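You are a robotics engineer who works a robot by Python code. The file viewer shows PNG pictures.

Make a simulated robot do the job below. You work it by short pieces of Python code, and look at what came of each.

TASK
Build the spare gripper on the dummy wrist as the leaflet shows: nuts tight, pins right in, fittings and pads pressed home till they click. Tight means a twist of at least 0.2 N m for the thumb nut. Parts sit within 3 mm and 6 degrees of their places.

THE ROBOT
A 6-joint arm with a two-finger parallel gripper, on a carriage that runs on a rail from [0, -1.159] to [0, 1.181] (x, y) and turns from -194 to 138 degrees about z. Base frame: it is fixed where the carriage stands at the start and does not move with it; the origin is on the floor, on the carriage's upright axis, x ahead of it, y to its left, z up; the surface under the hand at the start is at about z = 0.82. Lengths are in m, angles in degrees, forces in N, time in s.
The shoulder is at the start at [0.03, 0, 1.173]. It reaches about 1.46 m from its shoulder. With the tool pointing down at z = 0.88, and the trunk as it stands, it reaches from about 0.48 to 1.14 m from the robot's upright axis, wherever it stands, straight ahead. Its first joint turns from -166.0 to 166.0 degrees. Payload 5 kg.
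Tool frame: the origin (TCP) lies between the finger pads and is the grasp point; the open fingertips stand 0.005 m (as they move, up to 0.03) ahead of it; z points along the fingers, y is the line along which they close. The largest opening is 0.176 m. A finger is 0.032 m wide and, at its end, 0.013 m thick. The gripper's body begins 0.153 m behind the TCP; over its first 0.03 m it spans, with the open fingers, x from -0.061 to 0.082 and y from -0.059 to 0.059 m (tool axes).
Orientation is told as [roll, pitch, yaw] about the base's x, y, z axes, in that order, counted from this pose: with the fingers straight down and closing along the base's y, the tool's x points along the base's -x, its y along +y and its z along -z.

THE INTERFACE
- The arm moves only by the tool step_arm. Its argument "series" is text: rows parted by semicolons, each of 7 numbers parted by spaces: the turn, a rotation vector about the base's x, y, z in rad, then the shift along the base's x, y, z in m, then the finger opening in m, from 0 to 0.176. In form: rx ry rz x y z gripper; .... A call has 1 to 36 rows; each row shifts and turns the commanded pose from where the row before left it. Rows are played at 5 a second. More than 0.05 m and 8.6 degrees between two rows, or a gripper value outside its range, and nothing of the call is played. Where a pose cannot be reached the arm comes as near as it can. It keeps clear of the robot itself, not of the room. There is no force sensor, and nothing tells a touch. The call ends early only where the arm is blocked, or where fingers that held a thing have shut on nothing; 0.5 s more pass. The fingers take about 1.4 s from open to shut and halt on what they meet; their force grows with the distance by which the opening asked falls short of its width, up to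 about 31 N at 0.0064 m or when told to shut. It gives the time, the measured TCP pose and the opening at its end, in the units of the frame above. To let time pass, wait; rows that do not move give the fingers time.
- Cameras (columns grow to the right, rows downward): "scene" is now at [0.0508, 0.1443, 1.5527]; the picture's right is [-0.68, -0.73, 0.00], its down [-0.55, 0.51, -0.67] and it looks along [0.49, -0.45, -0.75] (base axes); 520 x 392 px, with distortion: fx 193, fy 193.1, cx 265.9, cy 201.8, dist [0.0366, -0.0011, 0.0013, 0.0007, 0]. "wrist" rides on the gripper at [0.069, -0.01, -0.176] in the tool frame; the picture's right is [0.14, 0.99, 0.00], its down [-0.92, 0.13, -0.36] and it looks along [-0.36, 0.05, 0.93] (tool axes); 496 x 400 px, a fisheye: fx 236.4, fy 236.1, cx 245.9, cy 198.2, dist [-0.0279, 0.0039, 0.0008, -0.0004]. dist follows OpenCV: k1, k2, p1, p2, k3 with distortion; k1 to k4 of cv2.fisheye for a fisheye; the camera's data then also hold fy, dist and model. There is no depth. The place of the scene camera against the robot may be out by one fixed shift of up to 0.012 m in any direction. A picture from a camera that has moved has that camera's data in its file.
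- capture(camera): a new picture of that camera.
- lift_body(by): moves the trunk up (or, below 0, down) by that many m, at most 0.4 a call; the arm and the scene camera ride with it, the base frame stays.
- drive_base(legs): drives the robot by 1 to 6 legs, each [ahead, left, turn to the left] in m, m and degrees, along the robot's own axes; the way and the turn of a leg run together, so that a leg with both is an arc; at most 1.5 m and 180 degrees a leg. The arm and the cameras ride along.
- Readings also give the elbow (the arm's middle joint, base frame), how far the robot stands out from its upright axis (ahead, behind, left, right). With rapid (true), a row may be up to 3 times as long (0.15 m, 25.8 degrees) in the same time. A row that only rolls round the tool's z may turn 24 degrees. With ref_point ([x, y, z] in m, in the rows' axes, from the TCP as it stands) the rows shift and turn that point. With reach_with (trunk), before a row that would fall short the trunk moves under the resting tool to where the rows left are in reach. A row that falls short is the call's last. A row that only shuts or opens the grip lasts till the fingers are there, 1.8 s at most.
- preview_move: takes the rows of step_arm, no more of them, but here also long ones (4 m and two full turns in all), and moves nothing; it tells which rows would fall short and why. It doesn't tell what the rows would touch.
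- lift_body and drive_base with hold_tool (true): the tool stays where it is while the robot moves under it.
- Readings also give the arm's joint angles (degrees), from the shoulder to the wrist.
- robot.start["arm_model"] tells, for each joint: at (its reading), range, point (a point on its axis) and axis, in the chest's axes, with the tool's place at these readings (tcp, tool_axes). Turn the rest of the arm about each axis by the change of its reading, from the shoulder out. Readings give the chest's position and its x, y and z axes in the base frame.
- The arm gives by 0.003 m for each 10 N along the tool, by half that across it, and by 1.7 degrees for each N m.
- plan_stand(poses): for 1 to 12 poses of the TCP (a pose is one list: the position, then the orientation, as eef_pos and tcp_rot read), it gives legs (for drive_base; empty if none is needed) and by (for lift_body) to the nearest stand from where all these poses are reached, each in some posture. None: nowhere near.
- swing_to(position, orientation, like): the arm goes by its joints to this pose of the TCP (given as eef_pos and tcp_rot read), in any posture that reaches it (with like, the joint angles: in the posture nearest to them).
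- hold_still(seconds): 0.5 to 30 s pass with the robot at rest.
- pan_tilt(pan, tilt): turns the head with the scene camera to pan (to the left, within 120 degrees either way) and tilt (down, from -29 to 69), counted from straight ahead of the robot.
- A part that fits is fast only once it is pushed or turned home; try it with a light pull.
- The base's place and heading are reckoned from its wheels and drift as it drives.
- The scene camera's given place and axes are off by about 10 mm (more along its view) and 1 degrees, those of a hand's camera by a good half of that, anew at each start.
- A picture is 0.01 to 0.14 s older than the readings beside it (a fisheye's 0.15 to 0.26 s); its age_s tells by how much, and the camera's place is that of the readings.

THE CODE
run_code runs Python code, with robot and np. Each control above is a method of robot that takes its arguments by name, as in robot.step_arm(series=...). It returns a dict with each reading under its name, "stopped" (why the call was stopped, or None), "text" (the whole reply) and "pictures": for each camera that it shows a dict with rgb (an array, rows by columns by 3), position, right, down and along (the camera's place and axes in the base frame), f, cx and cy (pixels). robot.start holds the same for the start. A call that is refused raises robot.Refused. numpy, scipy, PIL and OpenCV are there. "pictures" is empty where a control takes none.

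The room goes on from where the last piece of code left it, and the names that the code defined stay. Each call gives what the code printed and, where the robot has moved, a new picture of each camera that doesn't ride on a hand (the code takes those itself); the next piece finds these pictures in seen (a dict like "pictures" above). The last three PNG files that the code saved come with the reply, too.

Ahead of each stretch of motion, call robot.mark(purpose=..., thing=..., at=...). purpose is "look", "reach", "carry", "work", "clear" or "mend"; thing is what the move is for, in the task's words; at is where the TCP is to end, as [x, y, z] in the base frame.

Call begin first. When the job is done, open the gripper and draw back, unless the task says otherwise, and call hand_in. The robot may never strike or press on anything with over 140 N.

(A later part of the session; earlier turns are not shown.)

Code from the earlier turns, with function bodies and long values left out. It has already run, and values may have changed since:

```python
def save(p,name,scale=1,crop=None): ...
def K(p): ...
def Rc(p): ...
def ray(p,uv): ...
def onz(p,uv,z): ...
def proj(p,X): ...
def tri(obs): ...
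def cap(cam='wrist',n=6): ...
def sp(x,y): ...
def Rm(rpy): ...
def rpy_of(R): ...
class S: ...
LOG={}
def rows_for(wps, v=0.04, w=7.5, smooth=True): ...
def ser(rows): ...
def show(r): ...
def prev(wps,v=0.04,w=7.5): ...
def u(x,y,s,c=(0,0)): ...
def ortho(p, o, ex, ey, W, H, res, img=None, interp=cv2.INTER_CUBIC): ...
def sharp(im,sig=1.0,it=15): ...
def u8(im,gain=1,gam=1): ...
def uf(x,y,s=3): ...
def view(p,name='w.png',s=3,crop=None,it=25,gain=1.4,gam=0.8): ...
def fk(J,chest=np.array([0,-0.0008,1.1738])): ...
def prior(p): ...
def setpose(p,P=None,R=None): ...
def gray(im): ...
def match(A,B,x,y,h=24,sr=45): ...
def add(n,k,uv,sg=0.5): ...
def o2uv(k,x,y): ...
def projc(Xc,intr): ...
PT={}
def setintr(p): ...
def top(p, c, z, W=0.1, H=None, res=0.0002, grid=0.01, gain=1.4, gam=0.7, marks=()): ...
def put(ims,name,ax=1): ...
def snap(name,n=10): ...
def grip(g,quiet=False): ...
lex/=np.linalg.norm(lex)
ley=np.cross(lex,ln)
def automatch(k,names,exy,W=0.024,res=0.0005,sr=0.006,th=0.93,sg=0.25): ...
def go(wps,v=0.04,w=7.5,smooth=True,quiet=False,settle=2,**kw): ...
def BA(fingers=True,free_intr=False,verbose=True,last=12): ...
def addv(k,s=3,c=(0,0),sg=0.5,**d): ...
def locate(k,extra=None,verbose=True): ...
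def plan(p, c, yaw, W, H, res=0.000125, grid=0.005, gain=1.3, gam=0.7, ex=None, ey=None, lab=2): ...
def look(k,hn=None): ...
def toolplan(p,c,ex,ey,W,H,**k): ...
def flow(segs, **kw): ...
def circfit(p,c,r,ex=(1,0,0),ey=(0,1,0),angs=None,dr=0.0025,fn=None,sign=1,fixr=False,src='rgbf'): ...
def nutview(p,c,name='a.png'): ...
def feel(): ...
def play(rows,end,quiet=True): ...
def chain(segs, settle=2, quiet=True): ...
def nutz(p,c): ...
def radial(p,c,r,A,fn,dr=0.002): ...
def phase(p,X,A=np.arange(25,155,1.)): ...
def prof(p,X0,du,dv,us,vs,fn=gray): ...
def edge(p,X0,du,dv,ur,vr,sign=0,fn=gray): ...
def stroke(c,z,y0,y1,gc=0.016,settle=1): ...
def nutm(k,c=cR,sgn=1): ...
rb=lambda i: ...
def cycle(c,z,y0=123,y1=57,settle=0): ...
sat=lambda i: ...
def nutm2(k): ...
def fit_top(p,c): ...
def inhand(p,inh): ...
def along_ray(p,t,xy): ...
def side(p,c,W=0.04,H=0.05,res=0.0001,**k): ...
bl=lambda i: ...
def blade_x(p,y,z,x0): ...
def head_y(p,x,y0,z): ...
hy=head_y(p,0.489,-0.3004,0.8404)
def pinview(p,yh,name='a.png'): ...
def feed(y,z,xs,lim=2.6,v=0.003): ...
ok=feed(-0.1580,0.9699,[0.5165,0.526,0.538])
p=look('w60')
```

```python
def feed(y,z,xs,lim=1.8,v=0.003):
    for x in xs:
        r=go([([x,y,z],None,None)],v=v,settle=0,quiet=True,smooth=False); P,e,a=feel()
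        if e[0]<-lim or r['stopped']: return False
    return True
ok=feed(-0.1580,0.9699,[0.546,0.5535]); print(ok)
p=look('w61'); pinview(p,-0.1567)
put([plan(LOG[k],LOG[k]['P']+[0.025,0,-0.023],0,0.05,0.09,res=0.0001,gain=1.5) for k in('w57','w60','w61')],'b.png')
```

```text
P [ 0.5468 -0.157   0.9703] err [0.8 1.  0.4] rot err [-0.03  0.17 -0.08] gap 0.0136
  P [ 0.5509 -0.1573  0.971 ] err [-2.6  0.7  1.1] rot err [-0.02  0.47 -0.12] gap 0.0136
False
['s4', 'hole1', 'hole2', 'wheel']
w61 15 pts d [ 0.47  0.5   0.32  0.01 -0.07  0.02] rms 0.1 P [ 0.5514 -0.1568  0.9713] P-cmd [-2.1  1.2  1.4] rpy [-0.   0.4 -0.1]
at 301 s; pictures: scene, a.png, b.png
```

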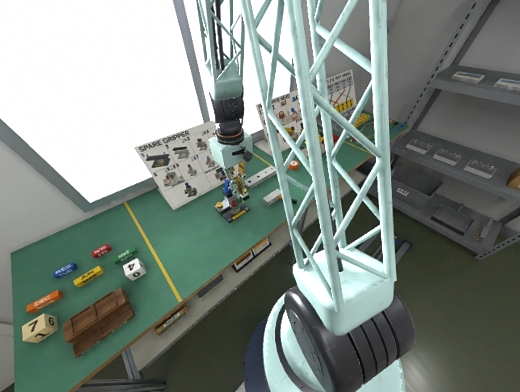

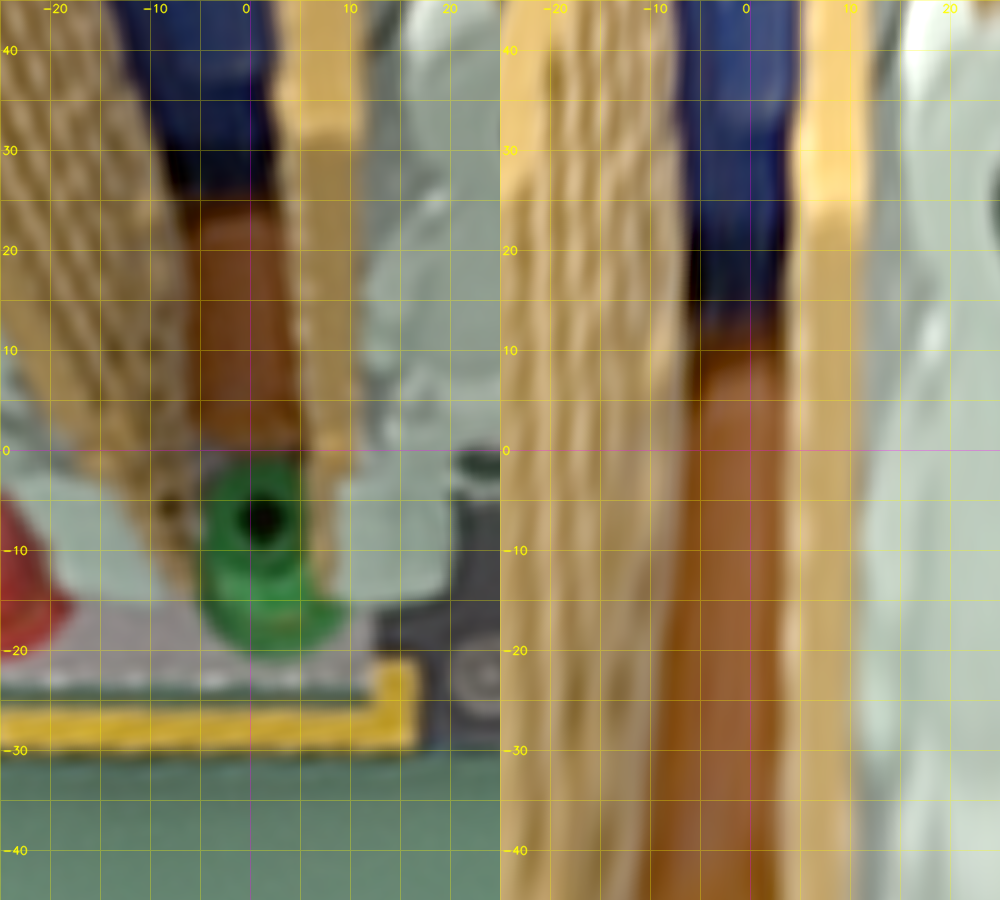

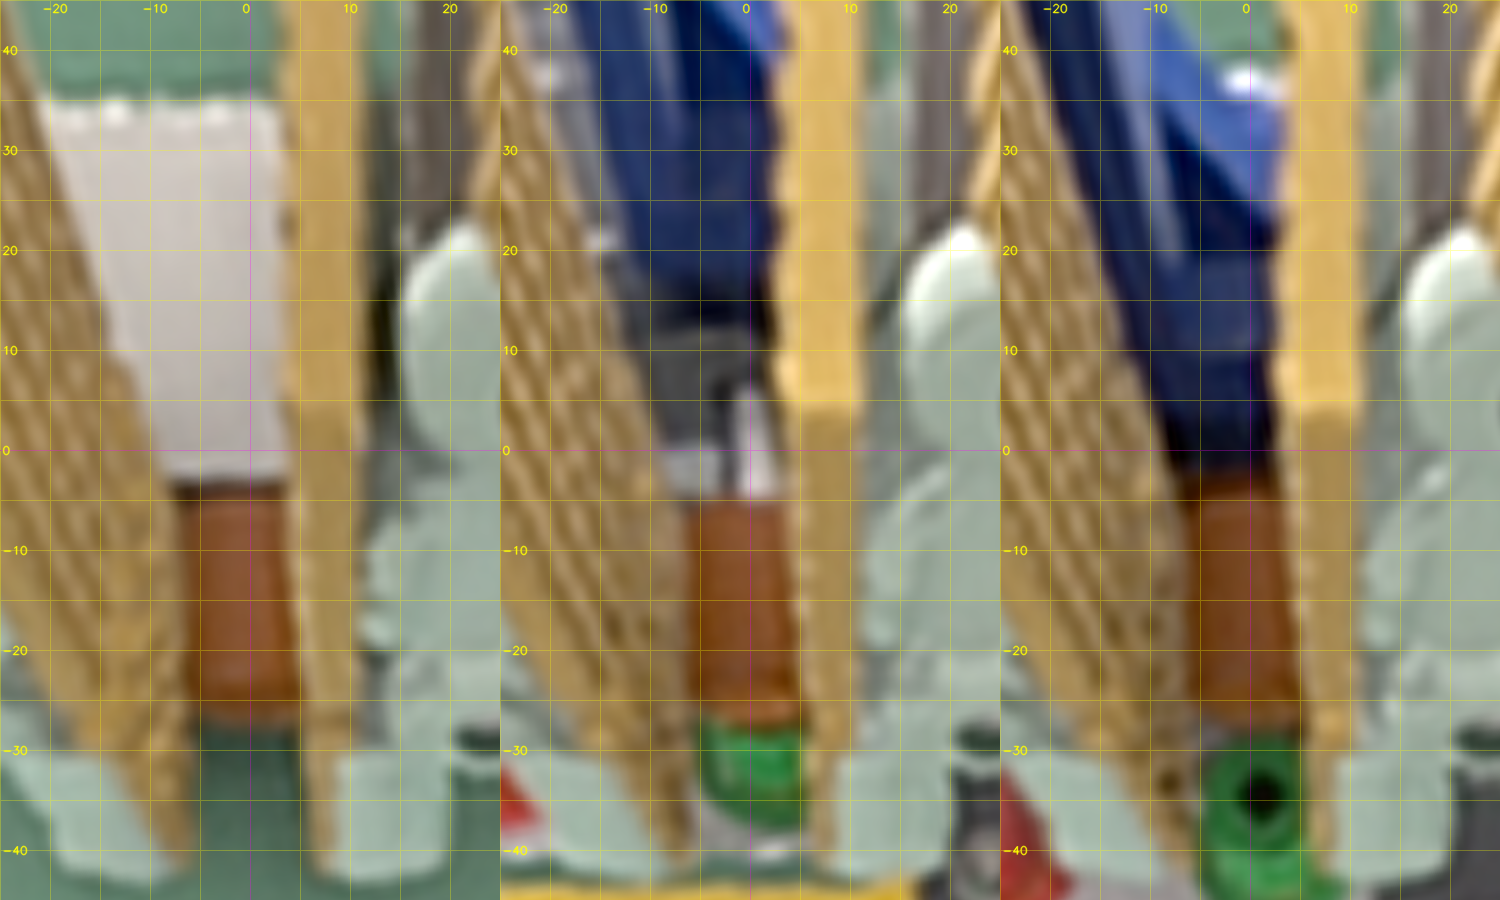

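```python
robot.mark(purpose='clear',thing='pin',at=[0.52,-0.158,0.985])
chain([([([0.5518,-0.1578,0.970],None,None)],0.004,10,False),('g',0.025),([([0.52,-0.1578,0.985],None,None)],0.018,8,False)],settle=0)
robot.mark(purpose='reach',thing='second pin',at=[0.4825,-0.3495,0.8635])
r=go([([0.50,-0.20,0.985],None,0.028),([0.482,-0.345,0.925],None,None),([0.482,-0.3505,0.893],None,None)],v=0.035,settle=3)
p=look('w62'); hy=head_y(p,0.489,-0.3498,0.8404); print(hy); view(p)
put([plan(p,(0.495,-0.3498,0.8404),0,0.07,0.06,res=0.0001,gain=1.1),plan(p,(0.518,-0.324,0.850),0,0.11,0.06,res=0.0001,gain=1.1)],'a.png')
```

```text
t 304.7 pos [0.4812, -0.3505, 0.8928] rot [0.1, 0.0, -0.1] gap 0.0274 err_mm [-0.8  0.  -0.2] stopped None J [37.8, 36.0, 0.0, 130.5, 0.3, 13.6, -38.1]
['wheel']
w62 8 pts d [-0.1   0.15  0.18  0.05 -0.04  0.01] rms 0.08 P [ 0.4817 -0.3501  0.8931] P-cmd [-0.3  0.4  0.1] rpy [ 0.13 -0.05 -0.07]
(np.float64(-0.3490600000000001), np.float64(0.014360000000000196))
at 305 s; pictures: scene, w.png, a.png
```

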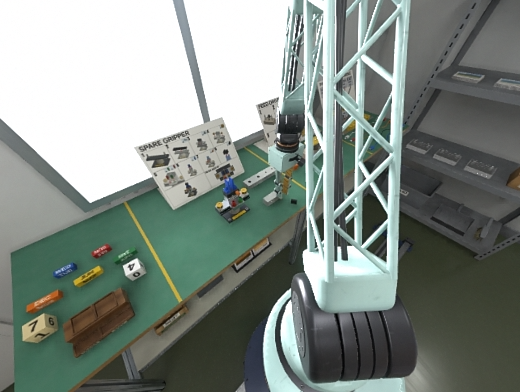

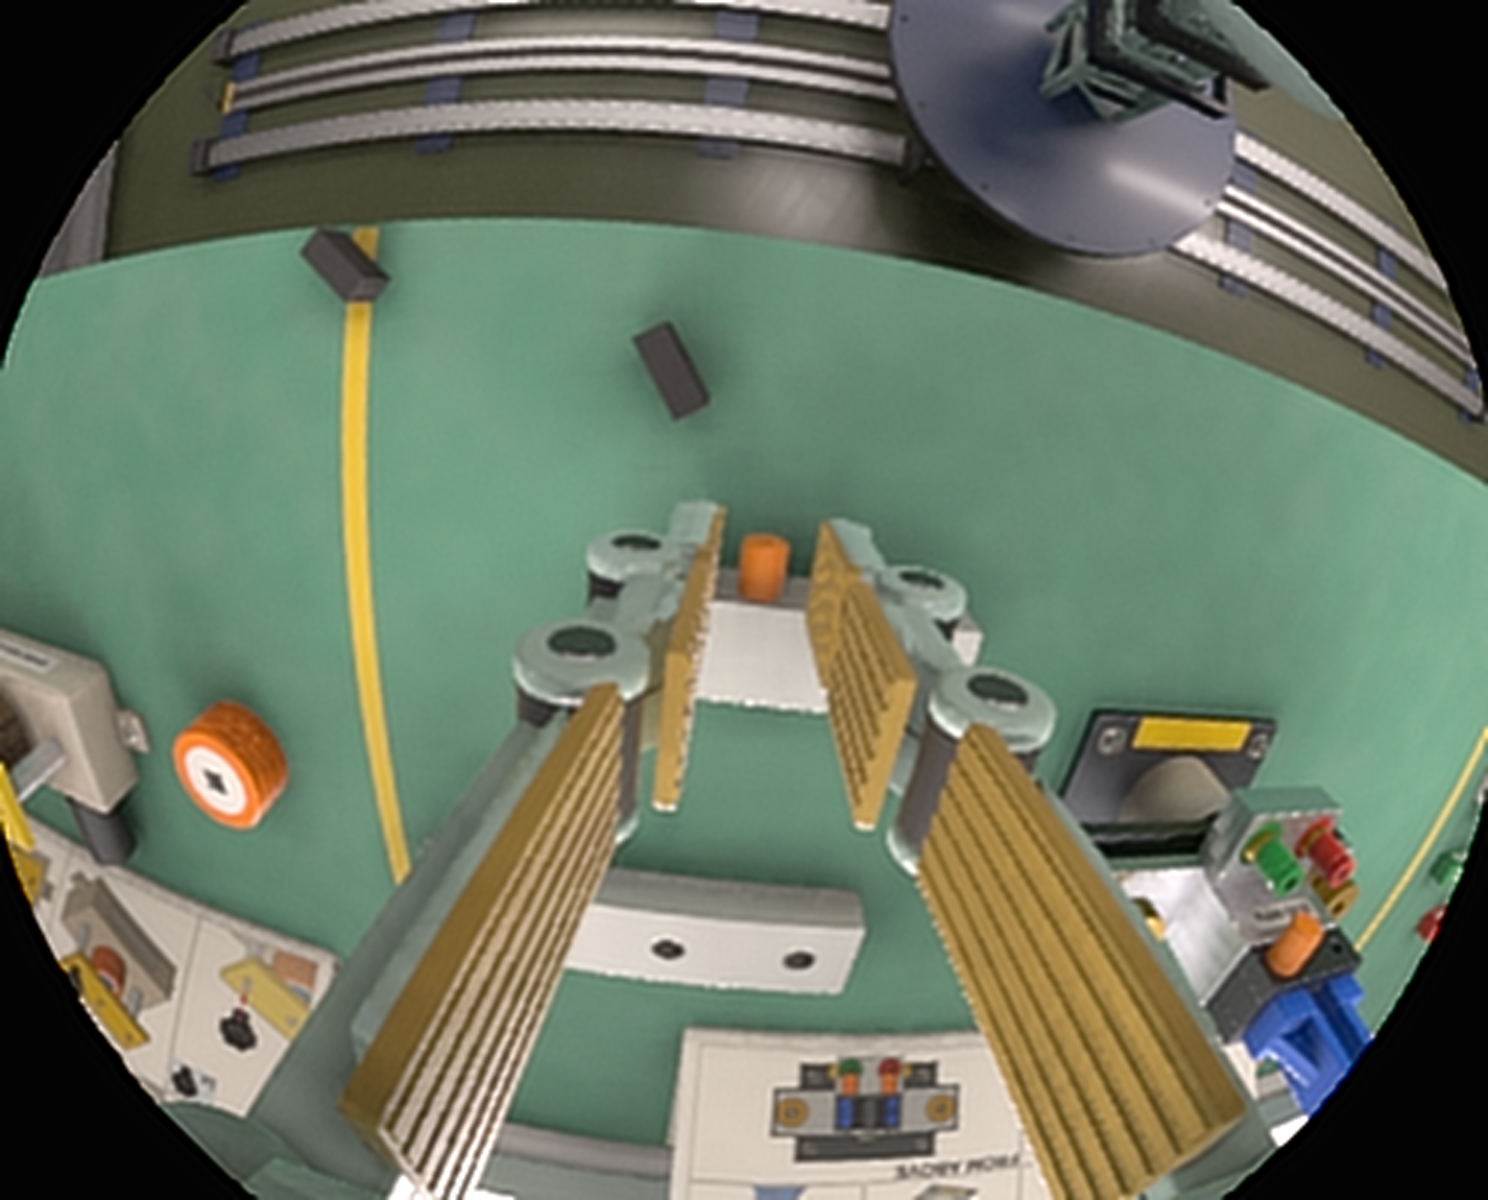

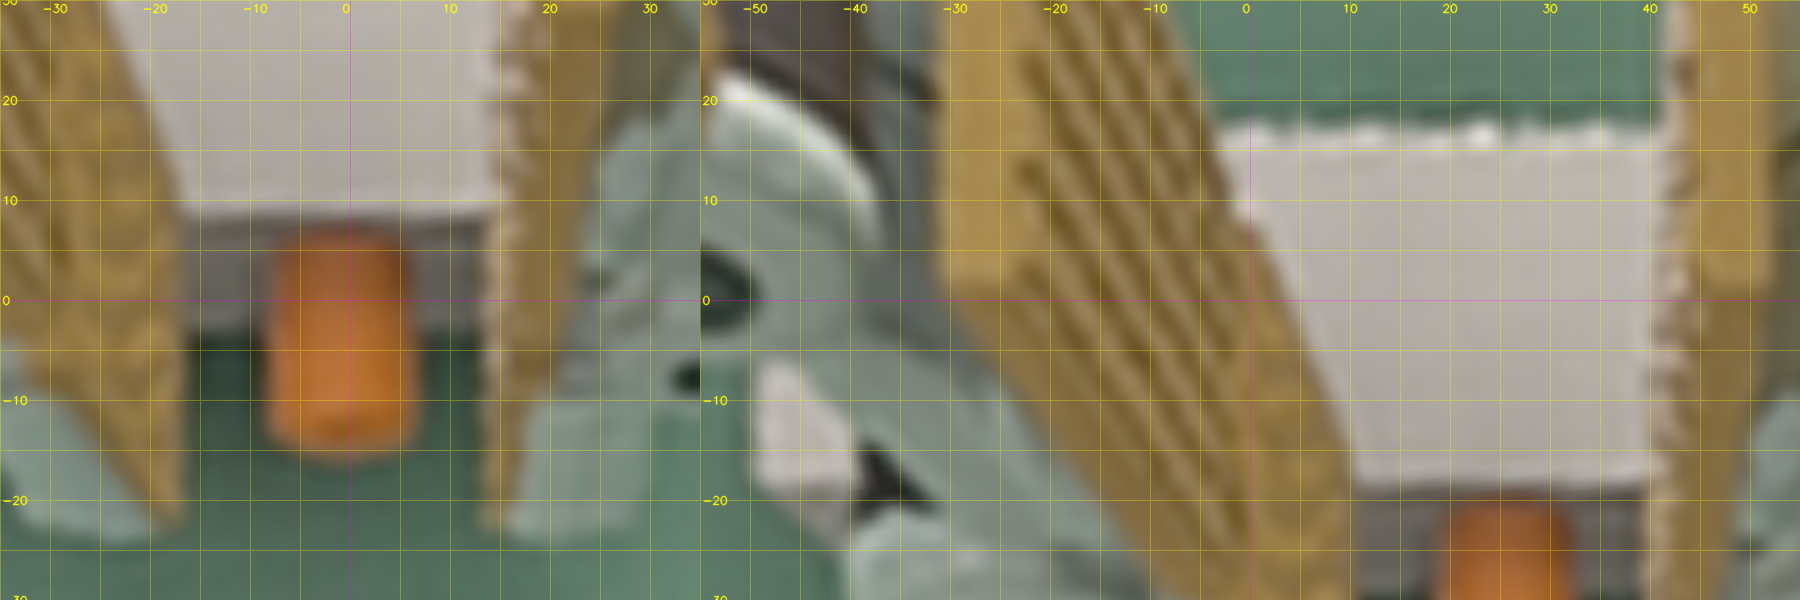

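```python
print(tri([(LOG['w62'],u(633,341,3)),(LOG['w55'],u(478,329,3)),(LOG['w58'],u(438,488,3))]))
print(tri([(LOG['w62'],u(676,421,3)),(LOG['w55'],u(521,404,3)),(LOG['w58'],u(486,572,3))]))
print(tri([(LOG['w62'],u(301,254,3)),(LOG['w55'],u(208,263,3)),(LOG['w58'],u(151,390,3))]))
put([np.hstack([top(LOG[k],c,0.842,0.055,0.055,0.000125,gain=1.5,gam=0.6) for k in ('w62','w58','w52','w20')]) for c in ((0.428,-0.388),(0.39,-0.505))],'a.png',0)
```

```text
(array([ 0.4243, -0.3974,  0.8383]), [array([-0.3, -0.2]), array([0.7, 0. ]), array([-0.5,  0.2])])
(array([ 0.4477, -0.3813,  0.8387]), [array([0.1, 0.1]), array([-0.,  0.]), array([-0.1, -0.1])])
(array([ 0.3969, -0.5196,  0.8379]), [array([-0.1, -0.1]), array([0.2, 0.1]), array([-0.1,  0.1])])
at 305 s; pictures: a.png
```

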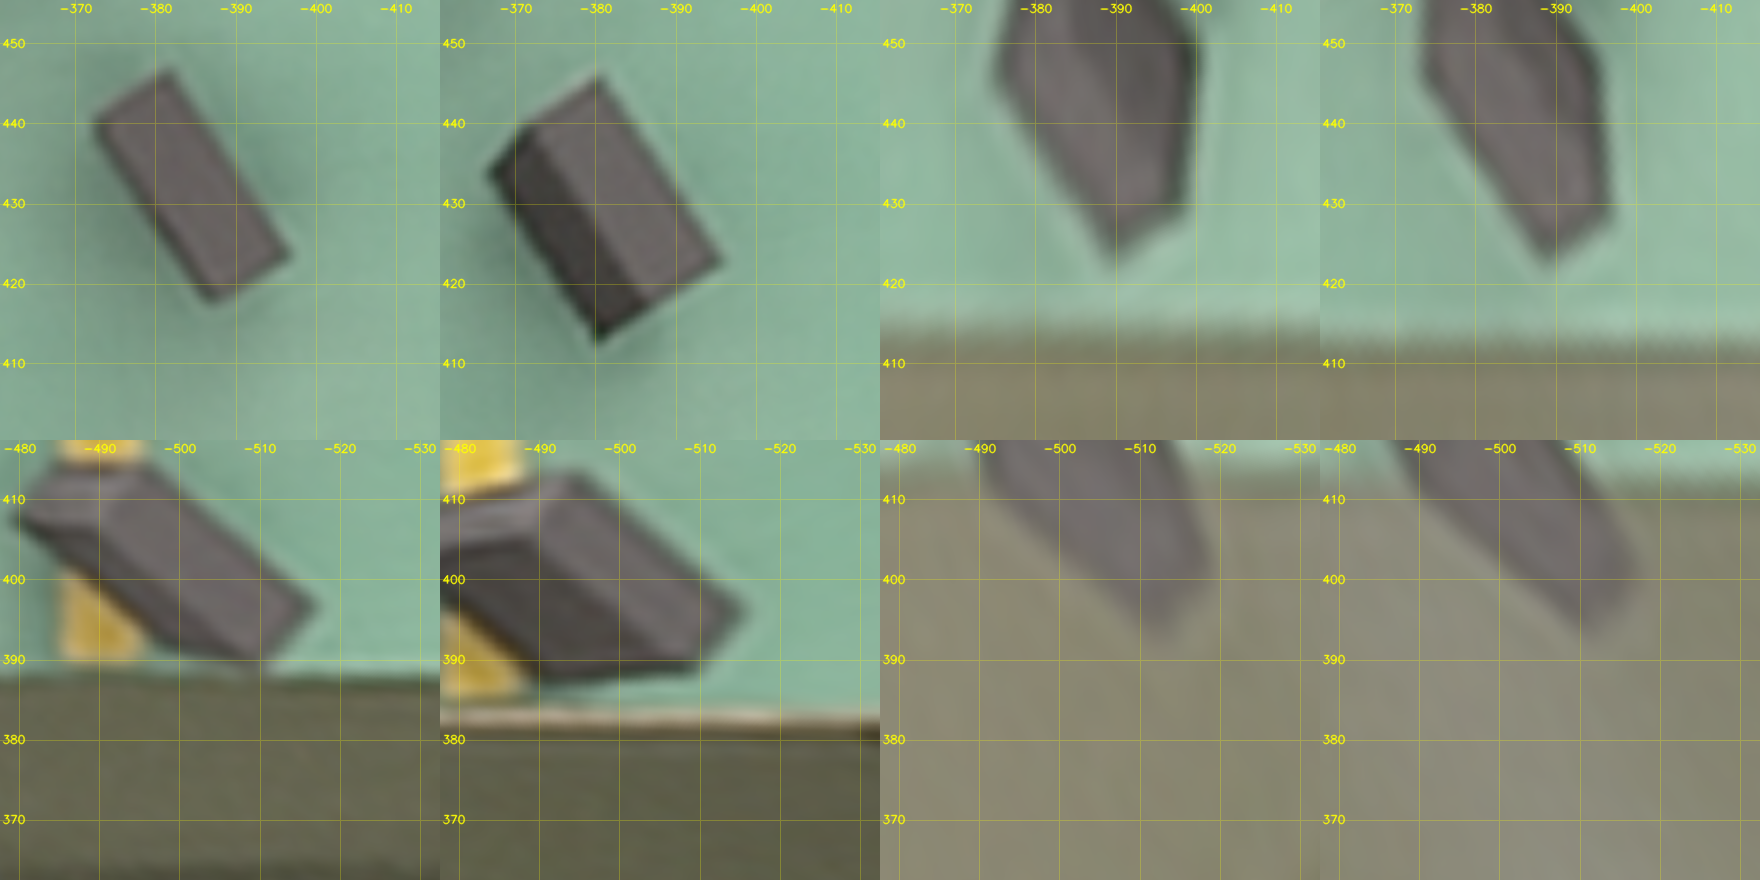

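```python
r=go([([0.4823,-0.3496,0.885],None,None),([0.4823,-0.3496,0.8635],None,None)],v=0.012,settle=2)
p=look('w63'); hy=head_y(p,0.489,-0.3495,0.8404); print(hy)
if abs(hy[0]-p['P'][1])<0.001 and abs(hy[1]-0.015)<0.002 and abs(p['P'][2]-0.8635)<0.002:
    chain([('g',0.005)],settle=1); feel(); p=look('w64')
    robot.mark(purpose='carry',thing='second pin',at=[0.551,-0.1227,0.9705])
    r=go([([0.440,-0.3493,0.8635],None,None)],v=0.008,settle=2); p=look('w65')
    put([plan(LOG[k],LOG[k]['P']+[0.025,0,-0.023],0,0.05,0.09,res=0.0001,gain=1.3) for k in('w63','w64','w65')],'b.png')
    if 0.011<S.last['finger_gap']<0.016 and p['P'][0]<0.4425:
        r=go([([0.438,-0.344,0.89],None,None),([0.47,-0.16,0.968],None,None),([0.49,-0.1238,0.9702],None,None),([0.5095,-0.1238,0.9702],None,None)],v=0.024,settle=3)
        p=look('w66'); pinview(p,-0.1227)
view(p)
```

```text
t 305.9 pos [0.4825, -0.3496, 0.8649] rot [0.0, 0.0, -0.1] gap 0.0274 err_mm [0.2 0.  1.4] stopped None J [37.7, 38.8, 0.0, 130.8, 0.3, 10.4, -37.9]
['s4', 'wheel']
w63 5 pts d [-0.35  0.44 -0.54  0.03  0.1   0.06] rms 0.13 P [ 0.4819 -0.3498  0.864 ] P-cmd [-0.4 -0.2  0.5] rpy [ 0.06  0.07 -0.04]
(np.float64(-0.34926000000000007), np.float64(0.014200000000000178))
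  P [ 0.4823 -0.3503  0.8644] err [ 0.  -0.7  0.9] rot err [ 0.03 -0.03 -0.11] gap 0.0136
['wheel']
w64 4 pts d [-0.34  0.32 -0.26  0.02  0.03  0.09] rms 0.1 P [ 0.482  -0.35    0.8641] P-cmd [-0.3 -0.4  0.6] rpy [ 0.04  0.   -0.02]
t 308.8 pos [0.4408, -0.3485, 0.8648] rot [0.0, 0.0, 0.0] gap 0.0136 err_mm [0.8 0.8 1.3] stopped None J [40.3, 38.0, 0.0, 134.9, 0.2, 7.1, -40.4]
['wheel']
w65 4 pts d [-0.11 -0.06 -0.11  0.02  0.01 -0.07] rms 0.08 P [ 0.4406 -0.3483  0.8641] P-cmd [0.6 1.  0.6] rpy [ 0.01 -0.03 -0.13]
t 312.3 pos [0.5099, -0.1234, 0.9704] rot [0.1, -0.1, -0.1] gap 0.0136 err_mm [0.4 0.4 0.2] stopped None J [14.4, 25.3, 0.0, 138.2, 0.2, 16.4, -14.5]
['hole1', 'hole2', 'wheel']
w66 14 pts d [ 0.13  0.23 -0.92  0.06  0.12  0.03] rms 0.1 P [ 0.5098 -0.1225  0.9695] P-cmd [ 0.3  1.3 -0.7] rpy [ 0.09  0.02 -0.09]
at 312 s; pictures: scene, b.png, a.png, w.png
```

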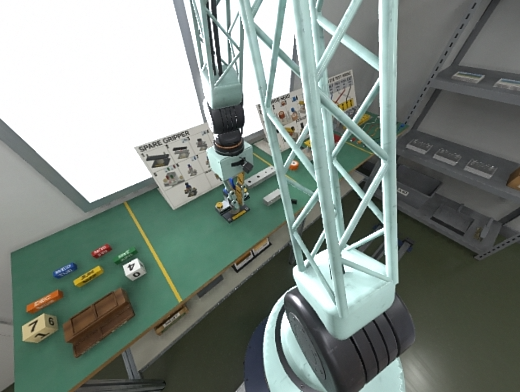

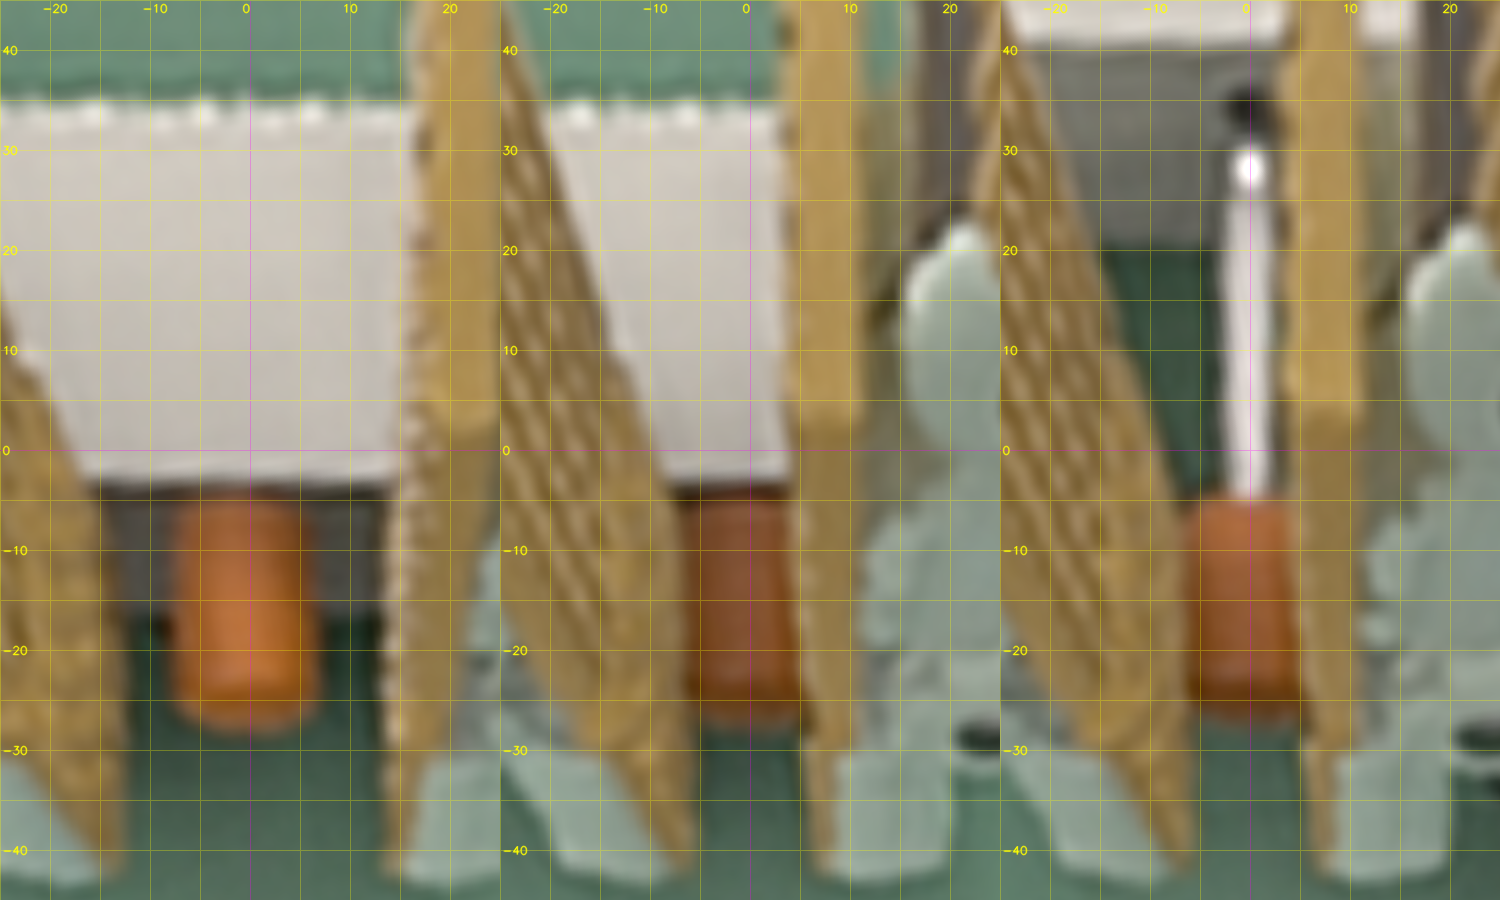

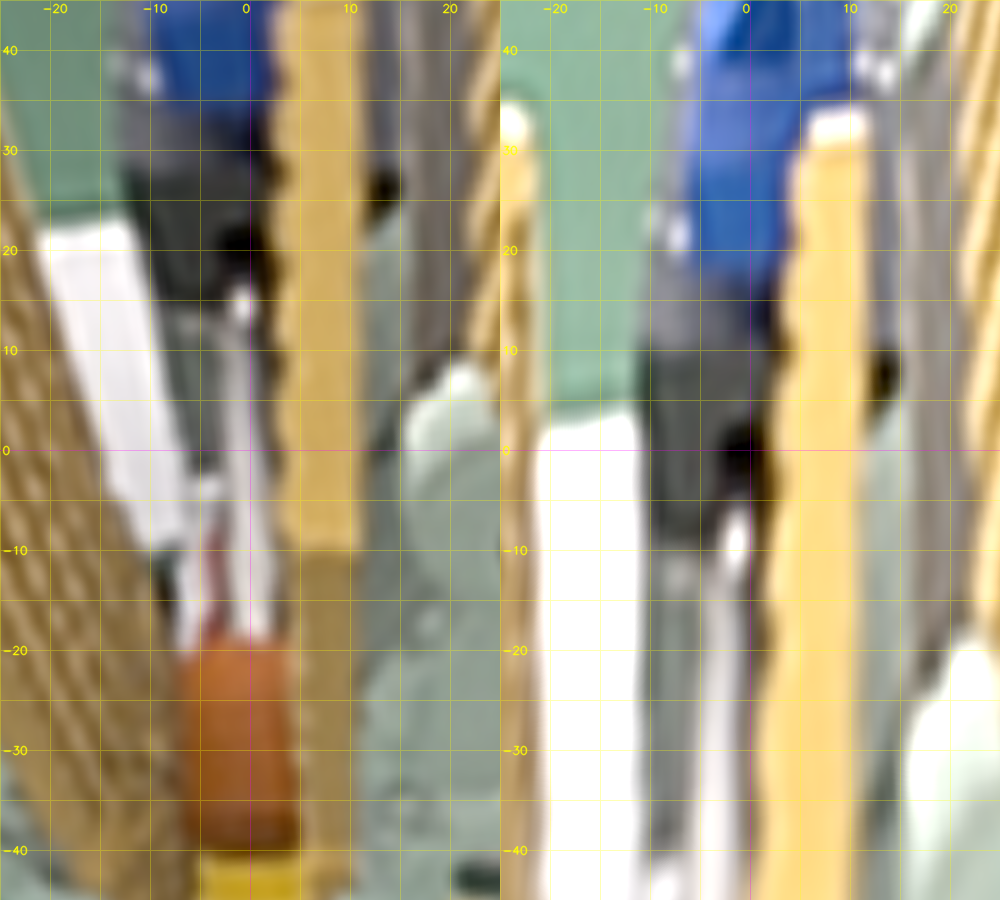

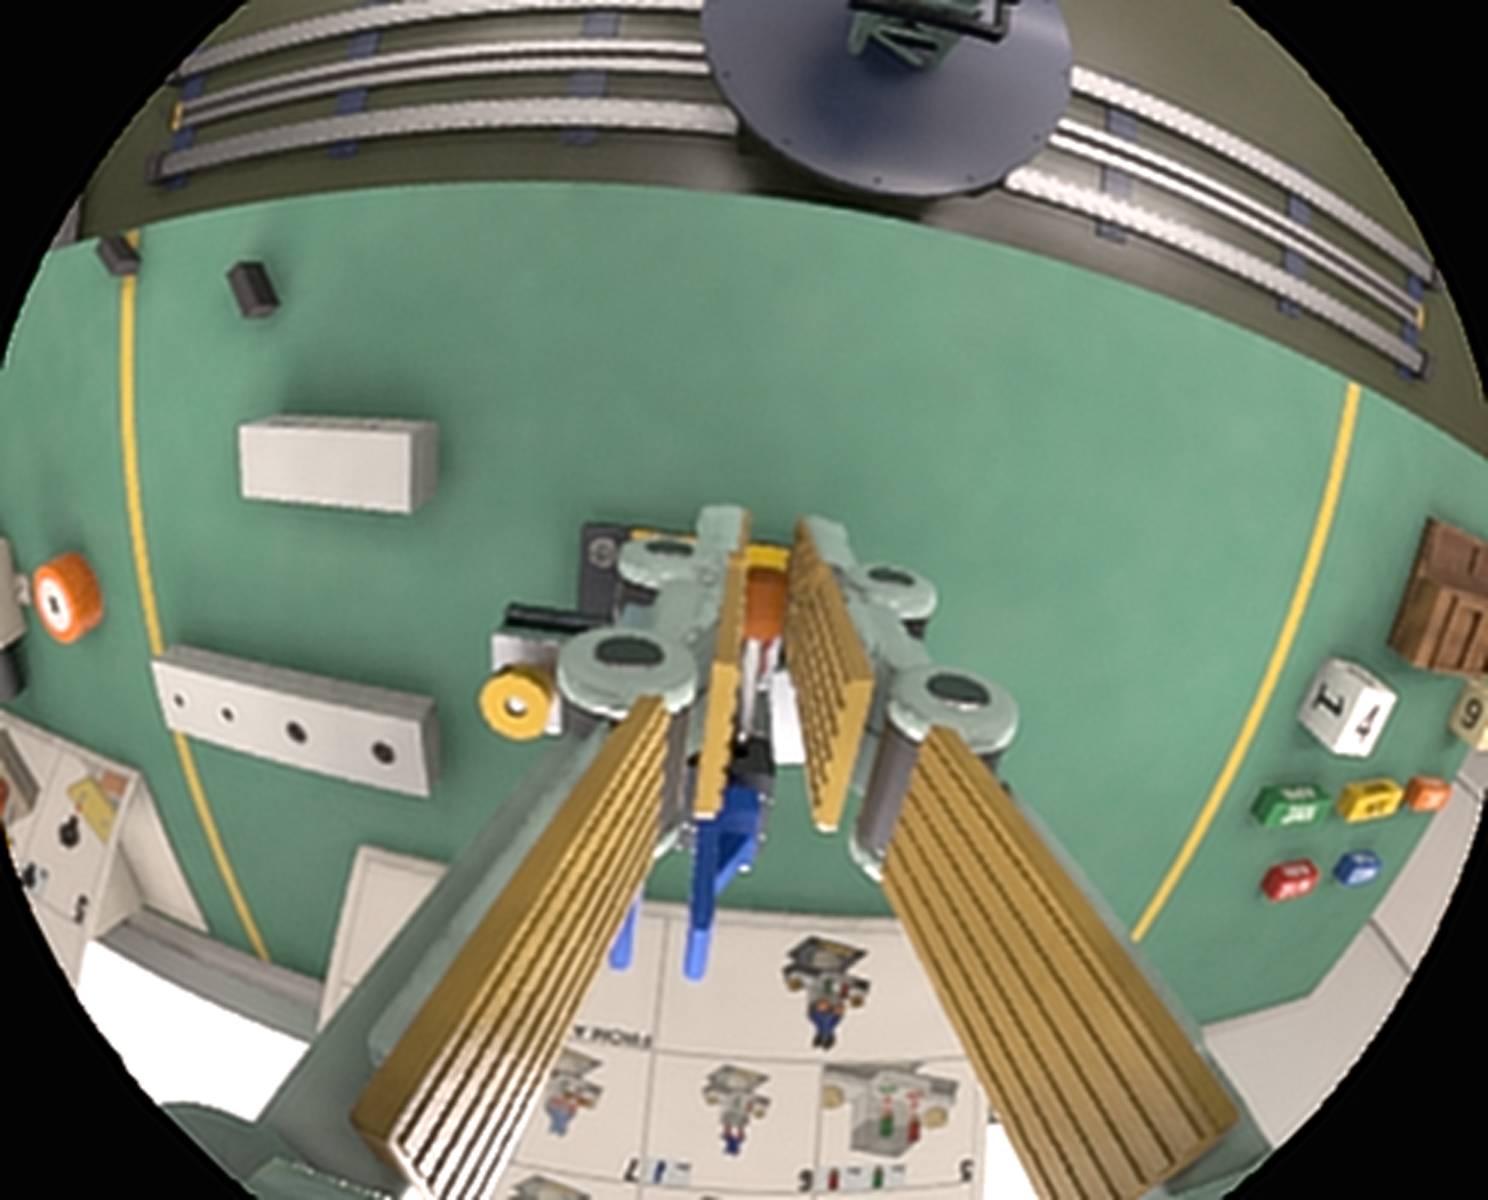

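```python
robot.mark(purpose='work',thing='second pin',at=[0.551,-0.1227,0.9712])
r=go([([0.512,-0.1241,0.9712],None,None),([0.517,-0.1241,0.9712],None,None)],v=0.003,settle=0,smooth=False,quiet=True); P,e,a=feel()
if e[0]>-1.5: print(feed(-0.1241,0.9711,[0.527,0.541,0.5533]))
p=look('w67'); pinview(p,-0.1227)
put([plan(LOG[k],LOG[k]['P']+[0.025,0,-0.023],0,0.05,0.09,res=0.0001,gain=1.5) for k in('w64','w61','w67')],'b.png')
ims_=[plan(LOG[k],(0.5857,-0.1397,1.016),0,0.05,0.05,res=0.0001,gain=1.2) for k in ('w59','w66','w54')]
cc8=PT['L9']
put([np.hstack(ims_),np.hstack([plan(LOG[k],cc8+ley*0.01,0,0.075,0.075,res=0.0001,ex=lex,ey=ley,gain=1.6,gam=0.5,grid=0.05) for k in ('w2','w45')])],'c.png',0)
```

```text
P [ 0.5187 -0.1227  0.9712] err [ 1.7  1.4 -0. ] rot err [ 0.01  0.02 -0.11] gap 0.0136
  P [ 0.528  -0.1238  0.9716] err [1.  0.3 0.5] rot err [0.02 0.08 0.01] gap 0.0136
  P [ 0.5415 -0.1236  0.9714] err [0.5 0.5 0.3] rot err [ 0.09  0.08 -0.  ] gap 0.0136
  P [ 0.5512 -0.123   0.9716] err [-2.1  1.1  0.5] rot err [ 0.03  0.32 -0.09] gap 0.0136
False
['s4', 'hole1', 'hole2', 'wheel']
w67 15 pts d [ 0.35  0.46 -0.15  0.07 -0.03 -0.02] rms 0.12 P [ 0.5516 -0.1226  0.9714] P-cmd [-1.7  1.5  0.3] rpy [ 0.1   0.29 -0.11]
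at 317 s; pictures: scene, a.png, b.png, c.png
```

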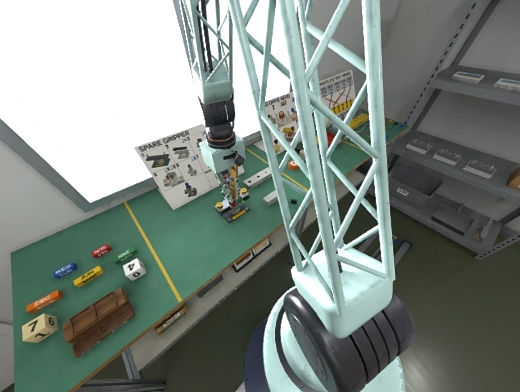

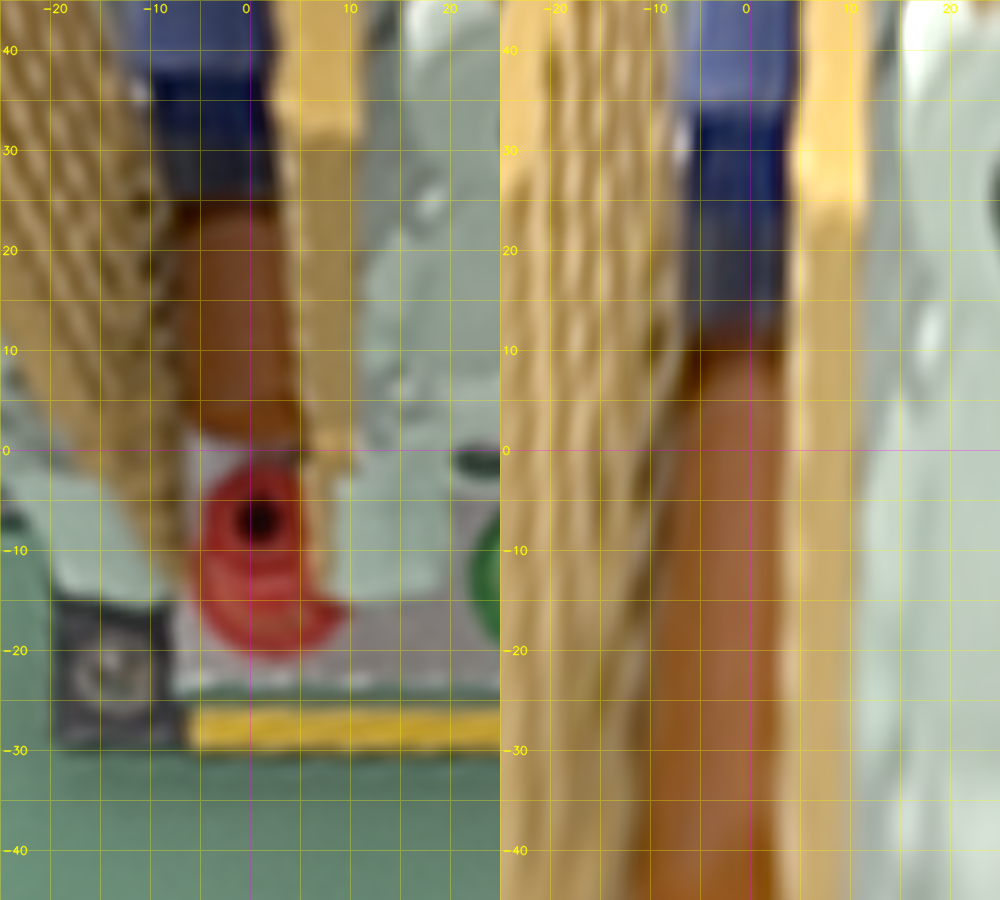

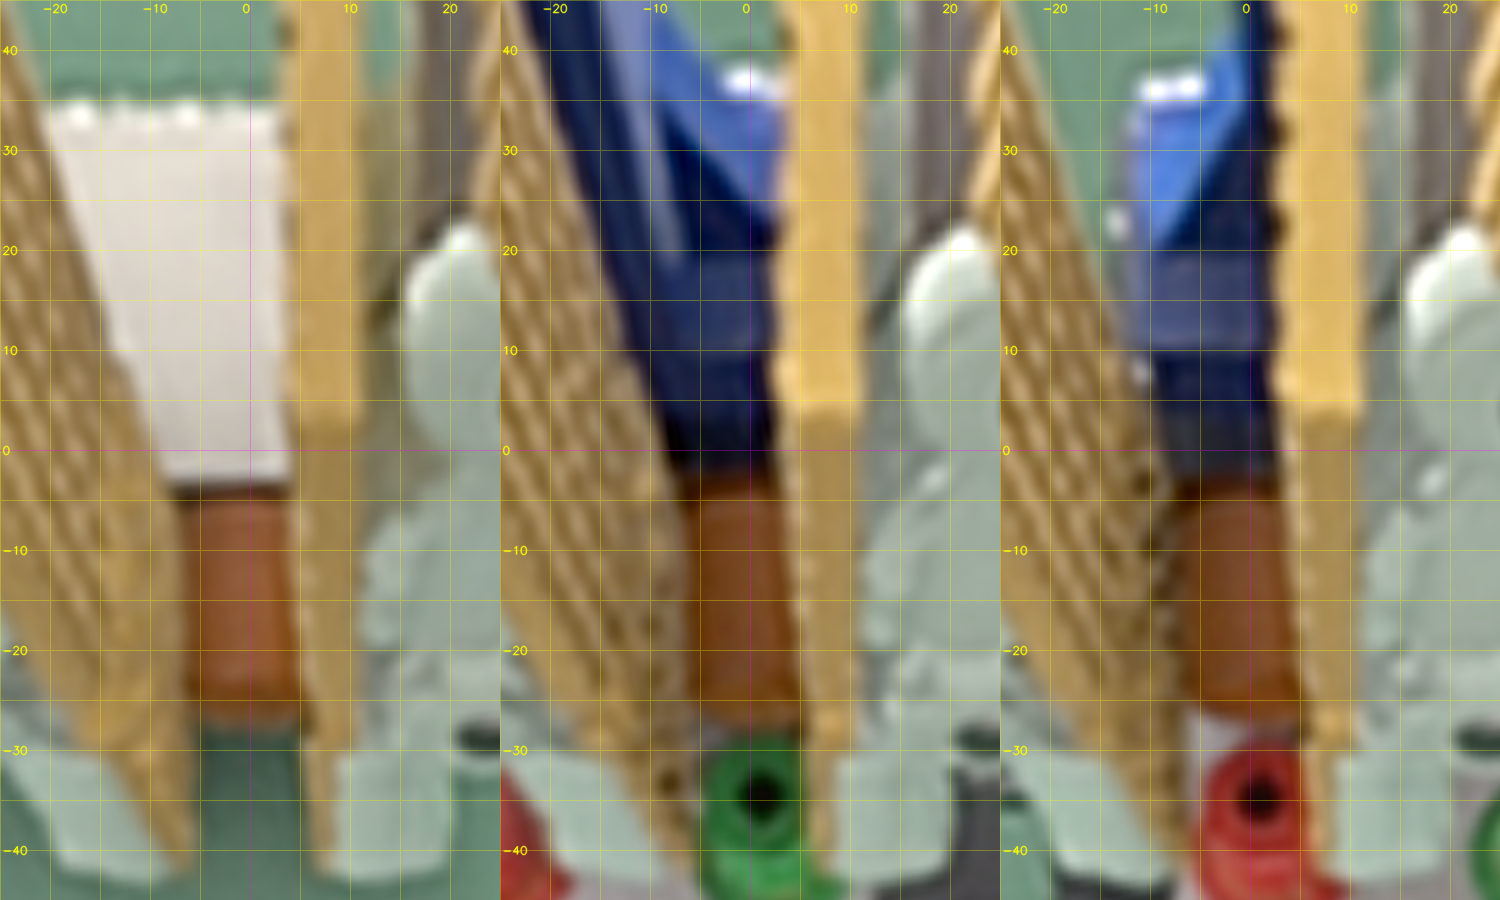

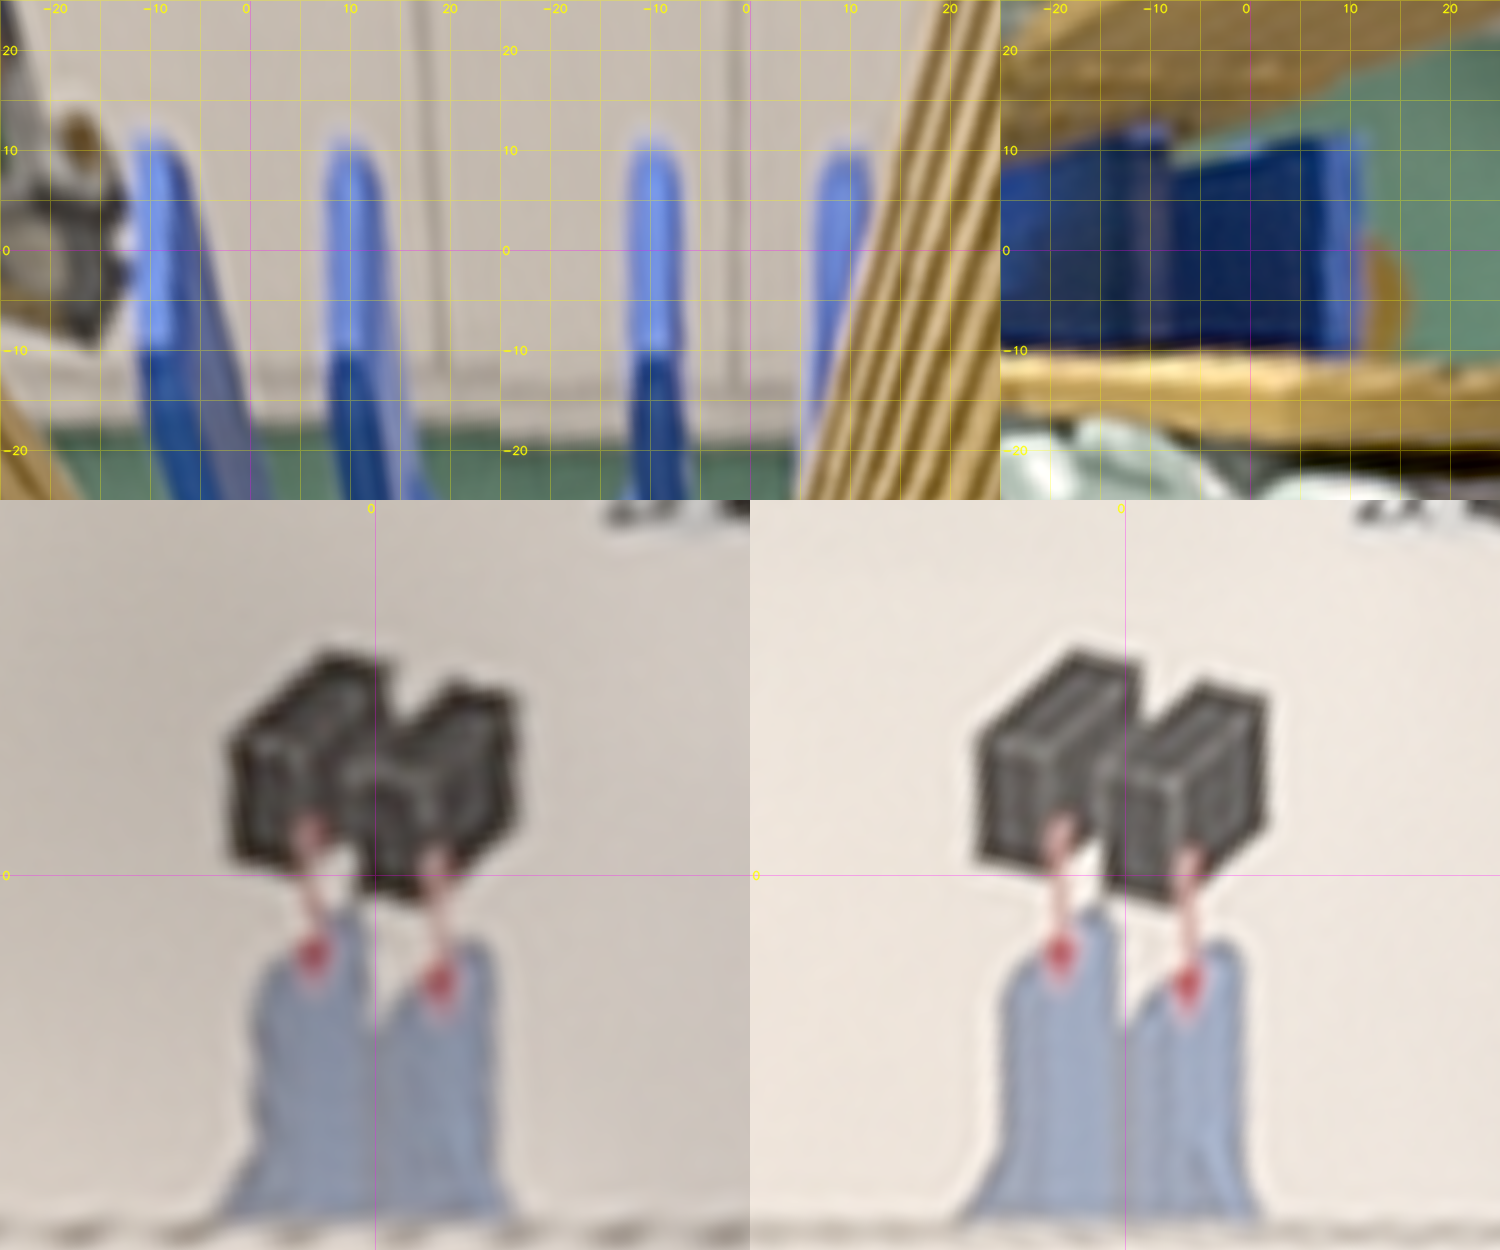

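```python
robot.mark(purpose='clear',thing='second pin',at=[0.52,-0.124,0.985])
chain([([([0.5518,-0.1238,0.9712],None,None)],0.004,10,False),('g',0.021),([([0.52,-0.1238,0.985],None,None)],0.018,8,False)],settle=0)
robot.mark(purpose='reach',thing='pad',at=[0.433,-0.3849,0.854])
r=go([([0.495,-0.17,0.99],[0,0,-8],0.03),([0.434,-0.378,0.925],[0,0,-55.5],0.043),([0.4328,-0.3855,0.885],None,None)],v=0.035,settle=3)
p=look('w68'); view(p)
put([plan(p,(0.433,-0.3849,0.8385),34.5,0.06,0.07,res=0.0001,gain=1.4,gam=0.6),plan(LOG['w62'],(0.433,-0.3849,0.8385),34.5,0.06,0.07,res=0.0001,gain=1.4,gam=0.6)],'a.png')
```

```text
t 321.1 pos [0.4329, -0.3839, 0.8848] rot [-0.2, 0.1, -55.2] gap 0.0429 err_mm [ 0.1  1.6 -0.2] stopped None J [43.5, 36.3, 0.0, 132.2, -0.7, 11.6, 12.4]
['wheel']
w68 3 pts d [ 0.1   0.19  0.07  0.03 -0.03  0.05] rms 0.1 P [ 0.4338 -0.3847  0.8852] P-cmd [1.  0.8 0.2] rpy [ -0.15   0.09 -55.16]
at 321 s; pictures: scene, w.png, a.png
```

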